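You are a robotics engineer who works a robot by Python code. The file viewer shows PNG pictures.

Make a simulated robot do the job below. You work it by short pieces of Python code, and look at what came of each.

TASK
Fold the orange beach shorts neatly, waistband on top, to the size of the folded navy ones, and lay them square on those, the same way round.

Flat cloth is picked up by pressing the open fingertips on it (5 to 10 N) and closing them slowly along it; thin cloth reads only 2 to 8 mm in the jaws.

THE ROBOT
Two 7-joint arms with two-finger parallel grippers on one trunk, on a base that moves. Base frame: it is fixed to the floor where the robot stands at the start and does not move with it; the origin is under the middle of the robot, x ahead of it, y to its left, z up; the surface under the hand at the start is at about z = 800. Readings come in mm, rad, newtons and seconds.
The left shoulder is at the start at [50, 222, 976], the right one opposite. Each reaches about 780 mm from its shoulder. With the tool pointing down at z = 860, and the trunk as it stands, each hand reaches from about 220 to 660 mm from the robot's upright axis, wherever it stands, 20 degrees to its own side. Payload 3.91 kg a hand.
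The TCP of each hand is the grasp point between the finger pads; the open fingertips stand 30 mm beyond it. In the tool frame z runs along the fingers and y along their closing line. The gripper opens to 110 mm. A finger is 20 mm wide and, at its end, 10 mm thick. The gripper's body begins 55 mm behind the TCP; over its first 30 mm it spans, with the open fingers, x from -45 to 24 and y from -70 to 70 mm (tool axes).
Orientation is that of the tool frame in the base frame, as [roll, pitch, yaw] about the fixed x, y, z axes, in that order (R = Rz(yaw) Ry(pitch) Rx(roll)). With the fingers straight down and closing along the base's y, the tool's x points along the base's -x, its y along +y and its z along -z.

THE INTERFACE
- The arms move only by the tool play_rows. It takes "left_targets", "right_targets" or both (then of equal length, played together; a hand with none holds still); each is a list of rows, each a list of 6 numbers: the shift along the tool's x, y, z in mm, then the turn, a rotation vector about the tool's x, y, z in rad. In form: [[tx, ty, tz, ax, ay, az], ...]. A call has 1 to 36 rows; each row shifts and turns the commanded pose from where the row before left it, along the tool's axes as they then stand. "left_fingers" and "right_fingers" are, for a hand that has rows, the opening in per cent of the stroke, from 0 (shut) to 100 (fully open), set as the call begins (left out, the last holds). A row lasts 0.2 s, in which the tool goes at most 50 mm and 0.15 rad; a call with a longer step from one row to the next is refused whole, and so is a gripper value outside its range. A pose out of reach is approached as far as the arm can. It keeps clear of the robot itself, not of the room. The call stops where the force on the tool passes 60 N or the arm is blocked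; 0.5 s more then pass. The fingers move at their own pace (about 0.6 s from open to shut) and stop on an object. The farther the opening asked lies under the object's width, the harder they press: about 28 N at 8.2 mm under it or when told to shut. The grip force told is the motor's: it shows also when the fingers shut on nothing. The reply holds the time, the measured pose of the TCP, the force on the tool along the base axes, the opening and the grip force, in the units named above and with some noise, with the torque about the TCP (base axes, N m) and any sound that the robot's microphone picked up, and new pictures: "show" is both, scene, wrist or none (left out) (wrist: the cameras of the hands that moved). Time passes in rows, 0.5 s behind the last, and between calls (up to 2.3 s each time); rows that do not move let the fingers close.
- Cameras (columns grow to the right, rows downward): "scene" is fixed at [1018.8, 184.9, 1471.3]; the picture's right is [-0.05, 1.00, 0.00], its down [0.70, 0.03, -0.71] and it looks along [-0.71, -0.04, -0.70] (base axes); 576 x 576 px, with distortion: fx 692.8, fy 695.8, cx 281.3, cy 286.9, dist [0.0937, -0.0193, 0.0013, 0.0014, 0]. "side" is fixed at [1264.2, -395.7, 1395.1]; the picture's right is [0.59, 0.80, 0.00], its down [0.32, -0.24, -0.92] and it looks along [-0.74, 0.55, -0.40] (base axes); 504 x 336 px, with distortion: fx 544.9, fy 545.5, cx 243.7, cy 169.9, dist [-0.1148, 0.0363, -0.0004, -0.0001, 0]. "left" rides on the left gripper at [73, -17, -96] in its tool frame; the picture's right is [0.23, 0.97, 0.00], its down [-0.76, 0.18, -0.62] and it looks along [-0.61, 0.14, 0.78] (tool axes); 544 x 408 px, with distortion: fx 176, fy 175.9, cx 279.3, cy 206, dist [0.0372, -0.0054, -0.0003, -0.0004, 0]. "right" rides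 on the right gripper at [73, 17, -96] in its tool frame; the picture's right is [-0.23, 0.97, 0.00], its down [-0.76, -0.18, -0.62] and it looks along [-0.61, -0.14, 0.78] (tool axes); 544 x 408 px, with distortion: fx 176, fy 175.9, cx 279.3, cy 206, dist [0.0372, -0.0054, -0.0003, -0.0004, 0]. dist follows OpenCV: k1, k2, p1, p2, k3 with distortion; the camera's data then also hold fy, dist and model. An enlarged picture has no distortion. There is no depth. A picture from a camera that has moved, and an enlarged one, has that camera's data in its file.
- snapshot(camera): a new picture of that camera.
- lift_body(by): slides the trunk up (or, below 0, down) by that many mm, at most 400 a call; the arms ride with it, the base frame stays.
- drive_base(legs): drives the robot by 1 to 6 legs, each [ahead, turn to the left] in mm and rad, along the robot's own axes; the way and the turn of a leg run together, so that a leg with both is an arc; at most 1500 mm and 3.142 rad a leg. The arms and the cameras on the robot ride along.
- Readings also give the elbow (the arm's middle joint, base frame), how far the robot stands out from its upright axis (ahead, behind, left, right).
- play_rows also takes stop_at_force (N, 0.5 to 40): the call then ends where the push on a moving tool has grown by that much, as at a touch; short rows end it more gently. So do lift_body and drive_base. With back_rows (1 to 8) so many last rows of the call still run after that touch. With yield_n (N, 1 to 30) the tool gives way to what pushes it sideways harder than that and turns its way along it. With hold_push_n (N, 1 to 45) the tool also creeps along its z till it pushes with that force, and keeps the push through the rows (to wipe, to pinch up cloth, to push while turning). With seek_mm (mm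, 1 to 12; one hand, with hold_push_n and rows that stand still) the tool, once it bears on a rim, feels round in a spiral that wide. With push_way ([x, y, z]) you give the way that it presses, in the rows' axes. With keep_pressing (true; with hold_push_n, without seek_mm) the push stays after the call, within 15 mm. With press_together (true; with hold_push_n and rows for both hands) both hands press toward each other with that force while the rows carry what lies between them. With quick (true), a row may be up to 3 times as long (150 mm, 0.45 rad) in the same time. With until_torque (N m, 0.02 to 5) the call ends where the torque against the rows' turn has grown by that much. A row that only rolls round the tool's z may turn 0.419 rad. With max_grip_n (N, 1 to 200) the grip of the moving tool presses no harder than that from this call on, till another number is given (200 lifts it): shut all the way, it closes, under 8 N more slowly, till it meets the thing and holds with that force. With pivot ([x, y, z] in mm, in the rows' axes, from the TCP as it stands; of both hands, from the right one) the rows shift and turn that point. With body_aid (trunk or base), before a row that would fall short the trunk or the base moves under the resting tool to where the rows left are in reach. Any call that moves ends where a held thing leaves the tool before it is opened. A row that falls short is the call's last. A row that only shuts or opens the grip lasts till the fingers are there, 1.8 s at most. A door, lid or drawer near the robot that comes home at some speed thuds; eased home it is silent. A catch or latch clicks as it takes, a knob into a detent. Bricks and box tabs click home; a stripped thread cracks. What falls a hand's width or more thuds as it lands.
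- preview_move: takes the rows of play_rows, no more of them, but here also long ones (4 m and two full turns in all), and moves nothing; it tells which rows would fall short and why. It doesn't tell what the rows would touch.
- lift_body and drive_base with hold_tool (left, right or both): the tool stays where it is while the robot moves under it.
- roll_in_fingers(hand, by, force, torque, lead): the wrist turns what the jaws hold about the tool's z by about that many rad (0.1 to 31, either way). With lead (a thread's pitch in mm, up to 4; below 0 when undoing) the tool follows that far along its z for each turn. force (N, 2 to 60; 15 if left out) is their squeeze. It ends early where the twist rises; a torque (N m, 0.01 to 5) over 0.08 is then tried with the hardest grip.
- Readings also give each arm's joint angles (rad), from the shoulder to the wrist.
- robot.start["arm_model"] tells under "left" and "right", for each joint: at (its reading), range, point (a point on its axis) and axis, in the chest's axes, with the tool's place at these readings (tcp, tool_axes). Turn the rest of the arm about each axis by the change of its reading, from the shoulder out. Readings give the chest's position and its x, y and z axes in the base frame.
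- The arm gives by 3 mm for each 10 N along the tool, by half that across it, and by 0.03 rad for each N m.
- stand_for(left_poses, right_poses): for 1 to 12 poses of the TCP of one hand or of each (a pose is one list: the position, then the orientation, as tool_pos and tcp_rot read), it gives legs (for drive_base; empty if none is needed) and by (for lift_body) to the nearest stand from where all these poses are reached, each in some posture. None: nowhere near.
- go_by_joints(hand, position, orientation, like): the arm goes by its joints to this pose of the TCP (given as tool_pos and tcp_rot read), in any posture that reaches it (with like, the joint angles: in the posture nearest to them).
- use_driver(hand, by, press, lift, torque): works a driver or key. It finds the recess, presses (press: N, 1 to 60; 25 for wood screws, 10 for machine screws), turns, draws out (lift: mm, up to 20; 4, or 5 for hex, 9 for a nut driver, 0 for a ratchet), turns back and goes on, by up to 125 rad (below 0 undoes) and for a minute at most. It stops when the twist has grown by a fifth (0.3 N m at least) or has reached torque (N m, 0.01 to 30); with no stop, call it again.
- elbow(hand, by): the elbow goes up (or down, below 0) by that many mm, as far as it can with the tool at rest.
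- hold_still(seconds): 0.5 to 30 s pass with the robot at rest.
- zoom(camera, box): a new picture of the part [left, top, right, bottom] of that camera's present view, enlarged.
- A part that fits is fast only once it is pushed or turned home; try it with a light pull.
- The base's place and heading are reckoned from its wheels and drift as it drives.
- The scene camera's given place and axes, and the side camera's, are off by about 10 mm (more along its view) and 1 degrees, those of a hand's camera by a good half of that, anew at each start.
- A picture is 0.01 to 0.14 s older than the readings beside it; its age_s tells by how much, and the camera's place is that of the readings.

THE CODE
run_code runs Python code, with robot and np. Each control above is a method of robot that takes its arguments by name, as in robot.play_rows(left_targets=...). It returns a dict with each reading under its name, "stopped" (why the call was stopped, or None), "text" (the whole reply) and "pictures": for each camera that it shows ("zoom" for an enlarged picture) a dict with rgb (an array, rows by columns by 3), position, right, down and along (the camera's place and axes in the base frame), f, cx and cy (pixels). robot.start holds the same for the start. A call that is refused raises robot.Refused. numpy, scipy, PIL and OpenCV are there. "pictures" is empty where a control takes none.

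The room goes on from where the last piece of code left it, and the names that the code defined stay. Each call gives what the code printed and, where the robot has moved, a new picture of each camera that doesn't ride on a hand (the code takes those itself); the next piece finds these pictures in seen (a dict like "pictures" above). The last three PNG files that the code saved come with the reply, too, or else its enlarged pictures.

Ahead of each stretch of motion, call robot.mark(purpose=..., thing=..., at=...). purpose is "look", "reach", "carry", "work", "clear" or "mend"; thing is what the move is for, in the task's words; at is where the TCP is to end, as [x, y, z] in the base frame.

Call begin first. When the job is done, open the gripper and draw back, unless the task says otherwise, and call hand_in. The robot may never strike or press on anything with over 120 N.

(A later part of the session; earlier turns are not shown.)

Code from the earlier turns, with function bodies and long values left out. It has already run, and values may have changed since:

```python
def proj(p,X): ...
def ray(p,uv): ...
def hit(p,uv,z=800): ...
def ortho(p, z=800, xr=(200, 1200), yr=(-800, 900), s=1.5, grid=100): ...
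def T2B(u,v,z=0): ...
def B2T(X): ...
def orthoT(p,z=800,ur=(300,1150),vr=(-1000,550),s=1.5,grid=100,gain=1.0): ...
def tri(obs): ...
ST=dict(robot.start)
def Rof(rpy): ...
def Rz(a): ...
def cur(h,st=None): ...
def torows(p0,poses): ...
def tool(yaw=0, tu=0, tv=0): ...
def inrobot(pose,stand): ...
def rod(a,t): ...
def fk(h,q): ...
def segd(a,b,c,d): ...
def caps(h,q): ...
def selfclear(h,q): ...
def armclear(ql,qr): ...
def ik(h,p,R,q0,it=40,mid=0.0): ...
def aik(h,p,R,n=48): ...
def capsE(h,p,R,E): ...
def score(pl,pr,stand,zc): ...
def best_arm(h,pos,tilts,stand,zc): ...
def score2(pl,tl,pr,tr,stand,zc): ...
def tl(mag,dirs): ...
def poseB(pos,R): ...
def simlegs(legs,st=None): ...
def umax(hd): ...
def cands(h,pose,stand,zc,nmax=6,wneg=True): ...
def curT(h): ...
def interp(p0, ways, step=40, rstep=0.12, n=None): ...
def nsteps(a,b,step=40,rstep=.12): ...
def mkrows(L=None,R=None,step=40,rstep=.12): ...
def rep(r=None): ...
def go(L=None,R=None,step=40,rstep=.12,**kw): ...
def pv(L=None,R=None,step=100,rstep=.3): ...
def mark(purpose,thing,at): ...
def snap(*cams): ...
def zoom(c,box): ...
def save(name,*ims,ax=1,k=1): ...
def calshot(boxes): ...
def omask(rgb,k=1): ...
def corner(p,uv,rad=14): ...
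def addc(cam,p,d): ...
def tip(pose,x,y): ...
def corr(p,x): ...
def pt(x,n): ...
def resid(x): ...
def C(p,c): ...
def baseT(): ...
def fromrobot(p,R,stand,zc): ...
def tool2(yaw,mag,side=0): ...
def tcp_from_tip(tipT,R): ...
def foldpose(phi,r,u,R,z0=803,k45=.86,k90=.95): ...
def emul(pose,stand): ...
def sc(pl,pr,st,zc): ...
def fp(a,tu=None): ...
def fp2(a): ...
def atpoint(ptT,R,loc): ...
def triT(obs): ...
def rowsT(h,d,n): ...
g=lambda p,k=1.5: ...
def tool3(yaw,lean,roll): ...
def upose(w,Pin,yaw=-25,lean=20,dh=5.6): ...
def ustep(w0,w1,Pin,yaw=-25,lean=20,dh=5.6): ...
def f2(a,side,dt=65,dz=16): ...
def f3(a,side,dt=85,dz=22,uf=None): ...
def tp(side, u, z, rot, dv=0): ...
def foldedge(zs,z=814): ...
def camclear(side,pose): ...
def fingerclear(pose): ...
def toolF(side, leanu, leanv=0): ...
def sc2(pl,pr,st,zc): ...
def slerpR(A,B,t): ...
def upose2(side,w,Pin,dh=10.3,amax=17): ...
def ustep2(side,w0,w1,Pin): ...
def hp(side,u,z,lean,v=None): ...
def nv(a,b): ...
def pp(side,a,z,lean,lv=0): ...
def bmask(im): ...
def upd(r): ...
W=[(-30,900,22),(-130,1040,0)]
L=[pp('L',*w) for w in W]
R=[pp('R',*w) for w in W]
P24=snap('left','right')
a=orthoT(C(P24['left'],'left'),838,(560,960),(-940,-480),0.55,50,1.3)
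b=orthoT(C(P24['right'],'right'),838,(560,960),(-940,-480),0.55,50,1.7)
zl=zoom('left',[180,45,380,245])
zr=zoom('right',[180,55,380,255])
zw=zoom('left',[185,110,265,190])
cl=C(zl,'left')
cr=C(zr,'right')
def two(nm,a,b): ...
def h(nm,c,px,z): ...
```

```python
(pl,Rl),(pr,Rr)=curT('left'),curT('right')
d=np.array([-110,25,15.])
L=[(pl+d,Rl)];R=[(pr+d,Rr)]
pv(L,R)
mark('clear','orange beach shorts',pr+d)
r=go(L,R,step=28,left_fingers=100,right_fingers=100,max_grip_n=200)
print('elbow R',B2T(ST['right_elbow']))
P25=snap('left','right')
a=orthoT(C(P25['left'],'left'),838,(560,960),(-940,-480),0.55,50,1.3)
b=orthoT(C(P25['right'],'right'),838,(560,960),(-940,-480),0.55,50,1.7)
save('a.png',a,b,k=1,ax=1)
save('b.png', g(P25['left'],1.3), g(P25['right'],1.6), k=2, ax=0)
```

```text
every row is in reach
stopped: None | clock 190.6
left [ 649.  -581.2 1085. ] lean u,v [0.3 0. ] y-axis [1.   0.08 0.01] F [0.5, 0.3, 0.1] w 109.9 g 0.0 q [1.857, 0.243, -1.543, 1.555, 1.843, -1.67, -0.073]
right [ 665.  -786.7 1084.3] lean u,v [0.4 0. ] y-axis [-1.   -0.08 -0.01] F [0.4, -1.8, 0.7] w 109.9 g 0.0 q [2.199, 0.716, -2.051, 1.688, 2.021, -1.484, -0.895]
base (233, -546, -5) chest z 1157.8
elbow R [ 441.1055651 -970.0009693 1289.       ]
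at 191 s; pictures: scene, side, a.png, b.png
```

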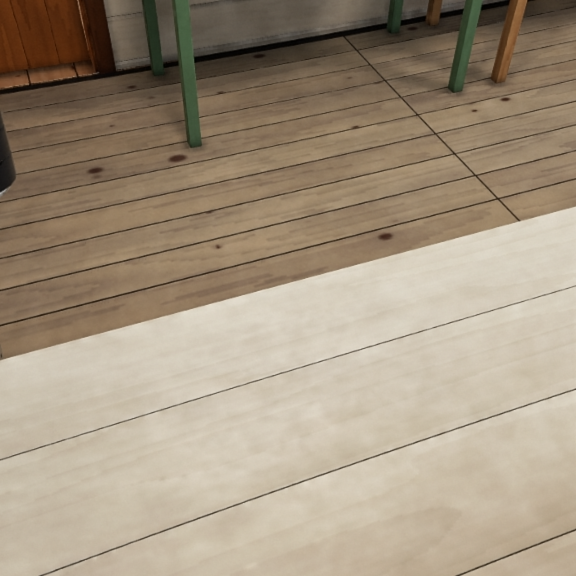

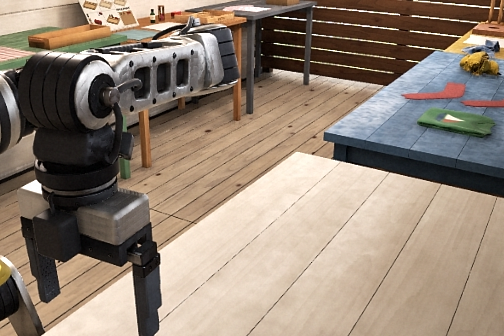

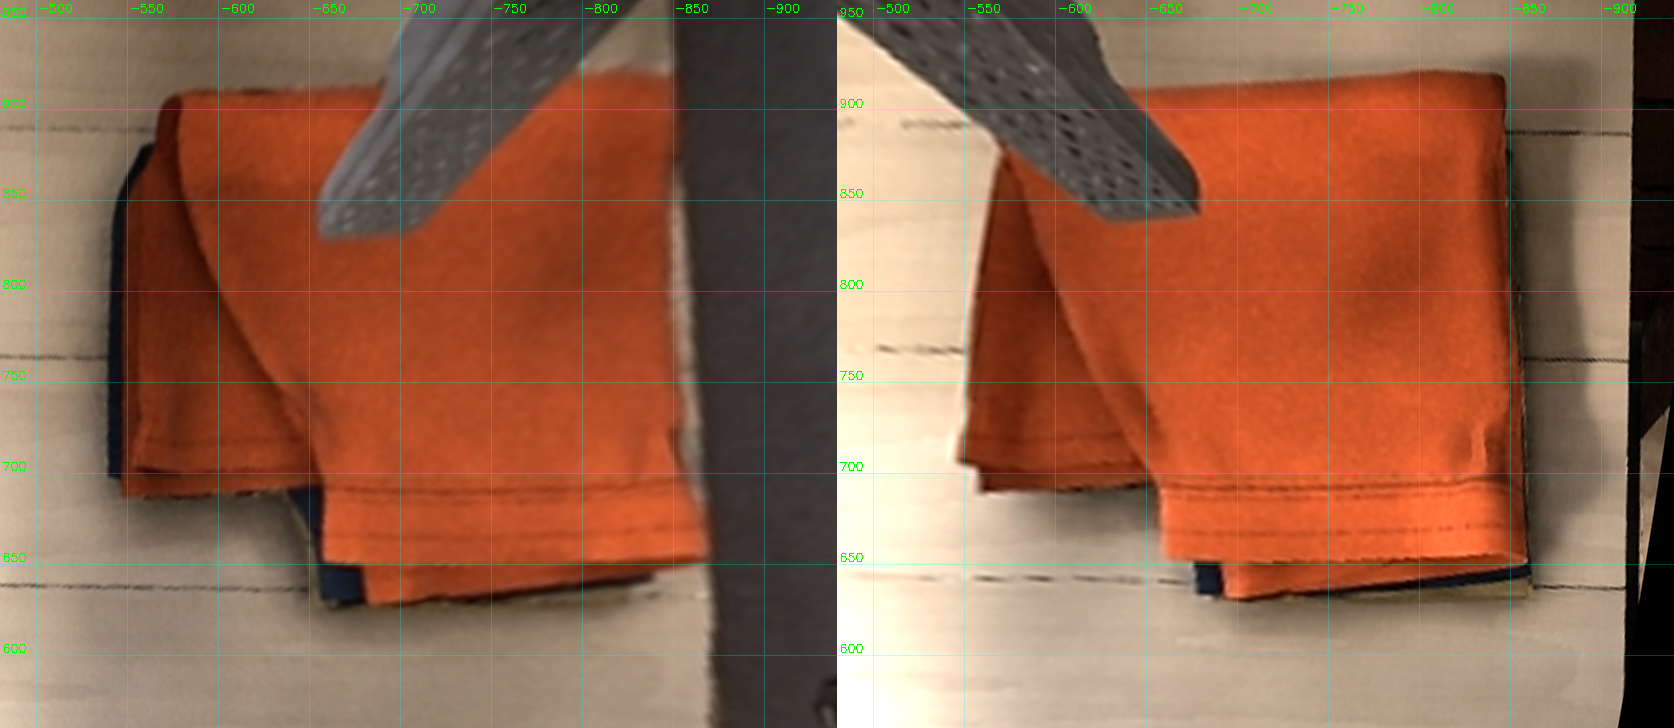

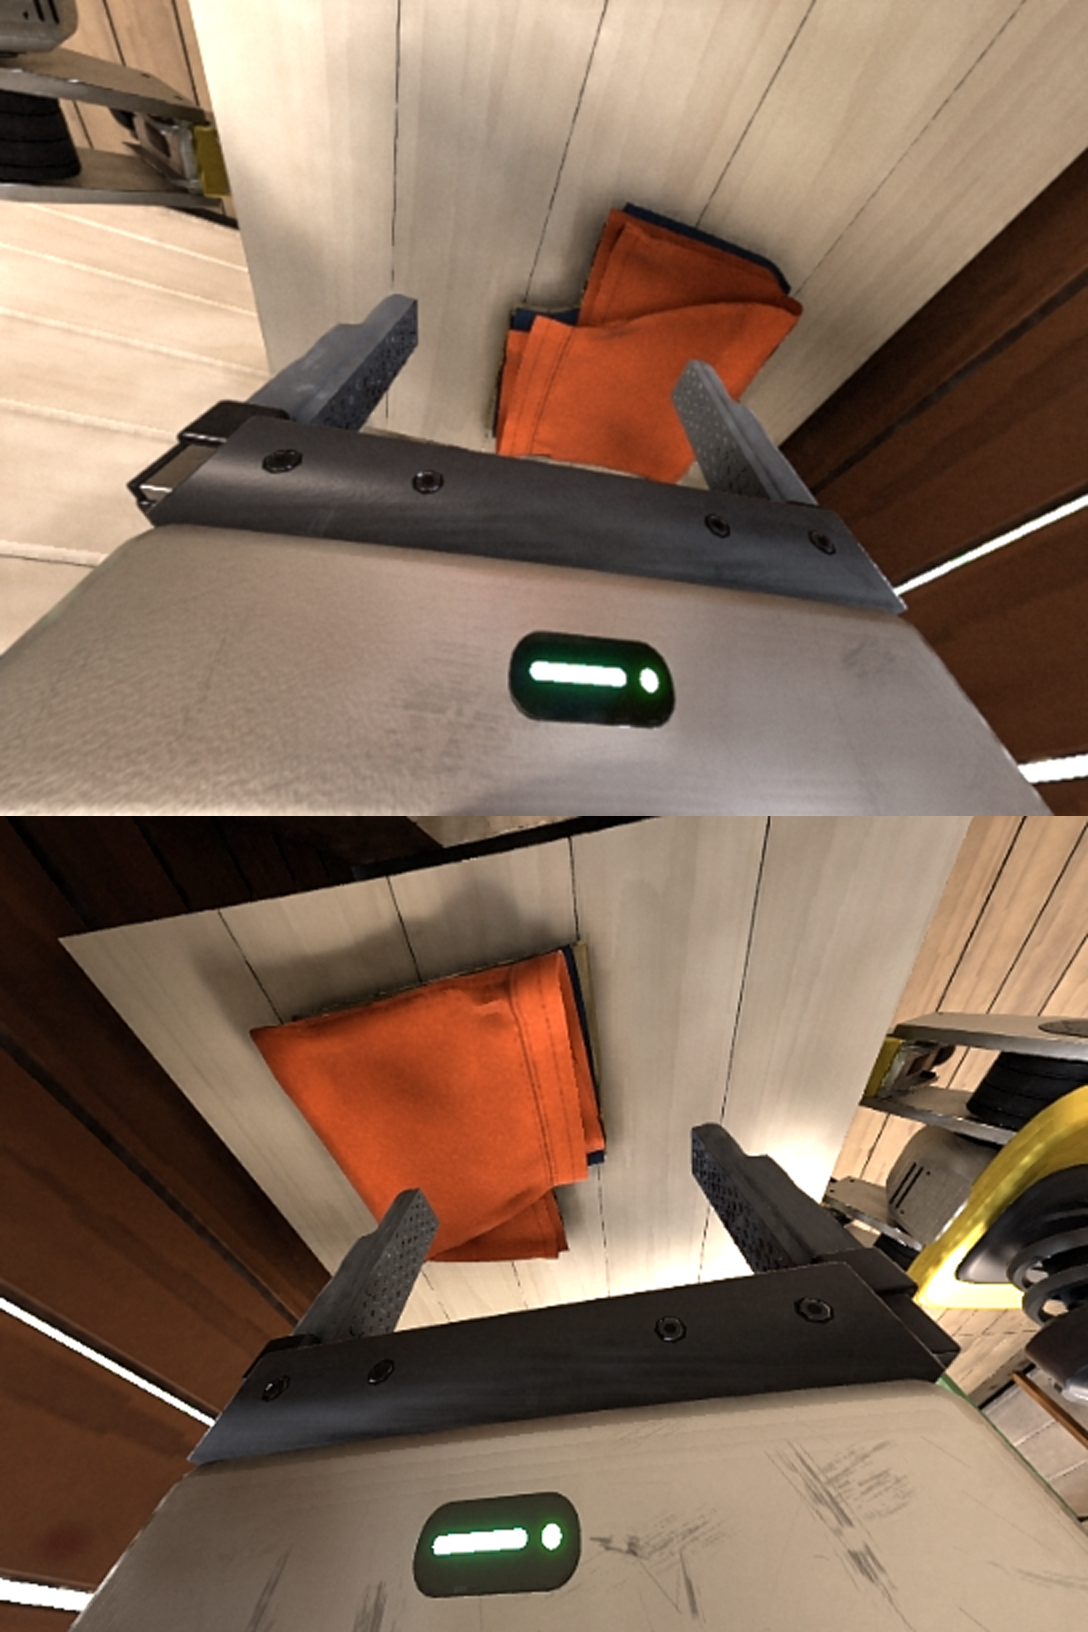

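Request:
hand_in()

```text
Handed in.
```

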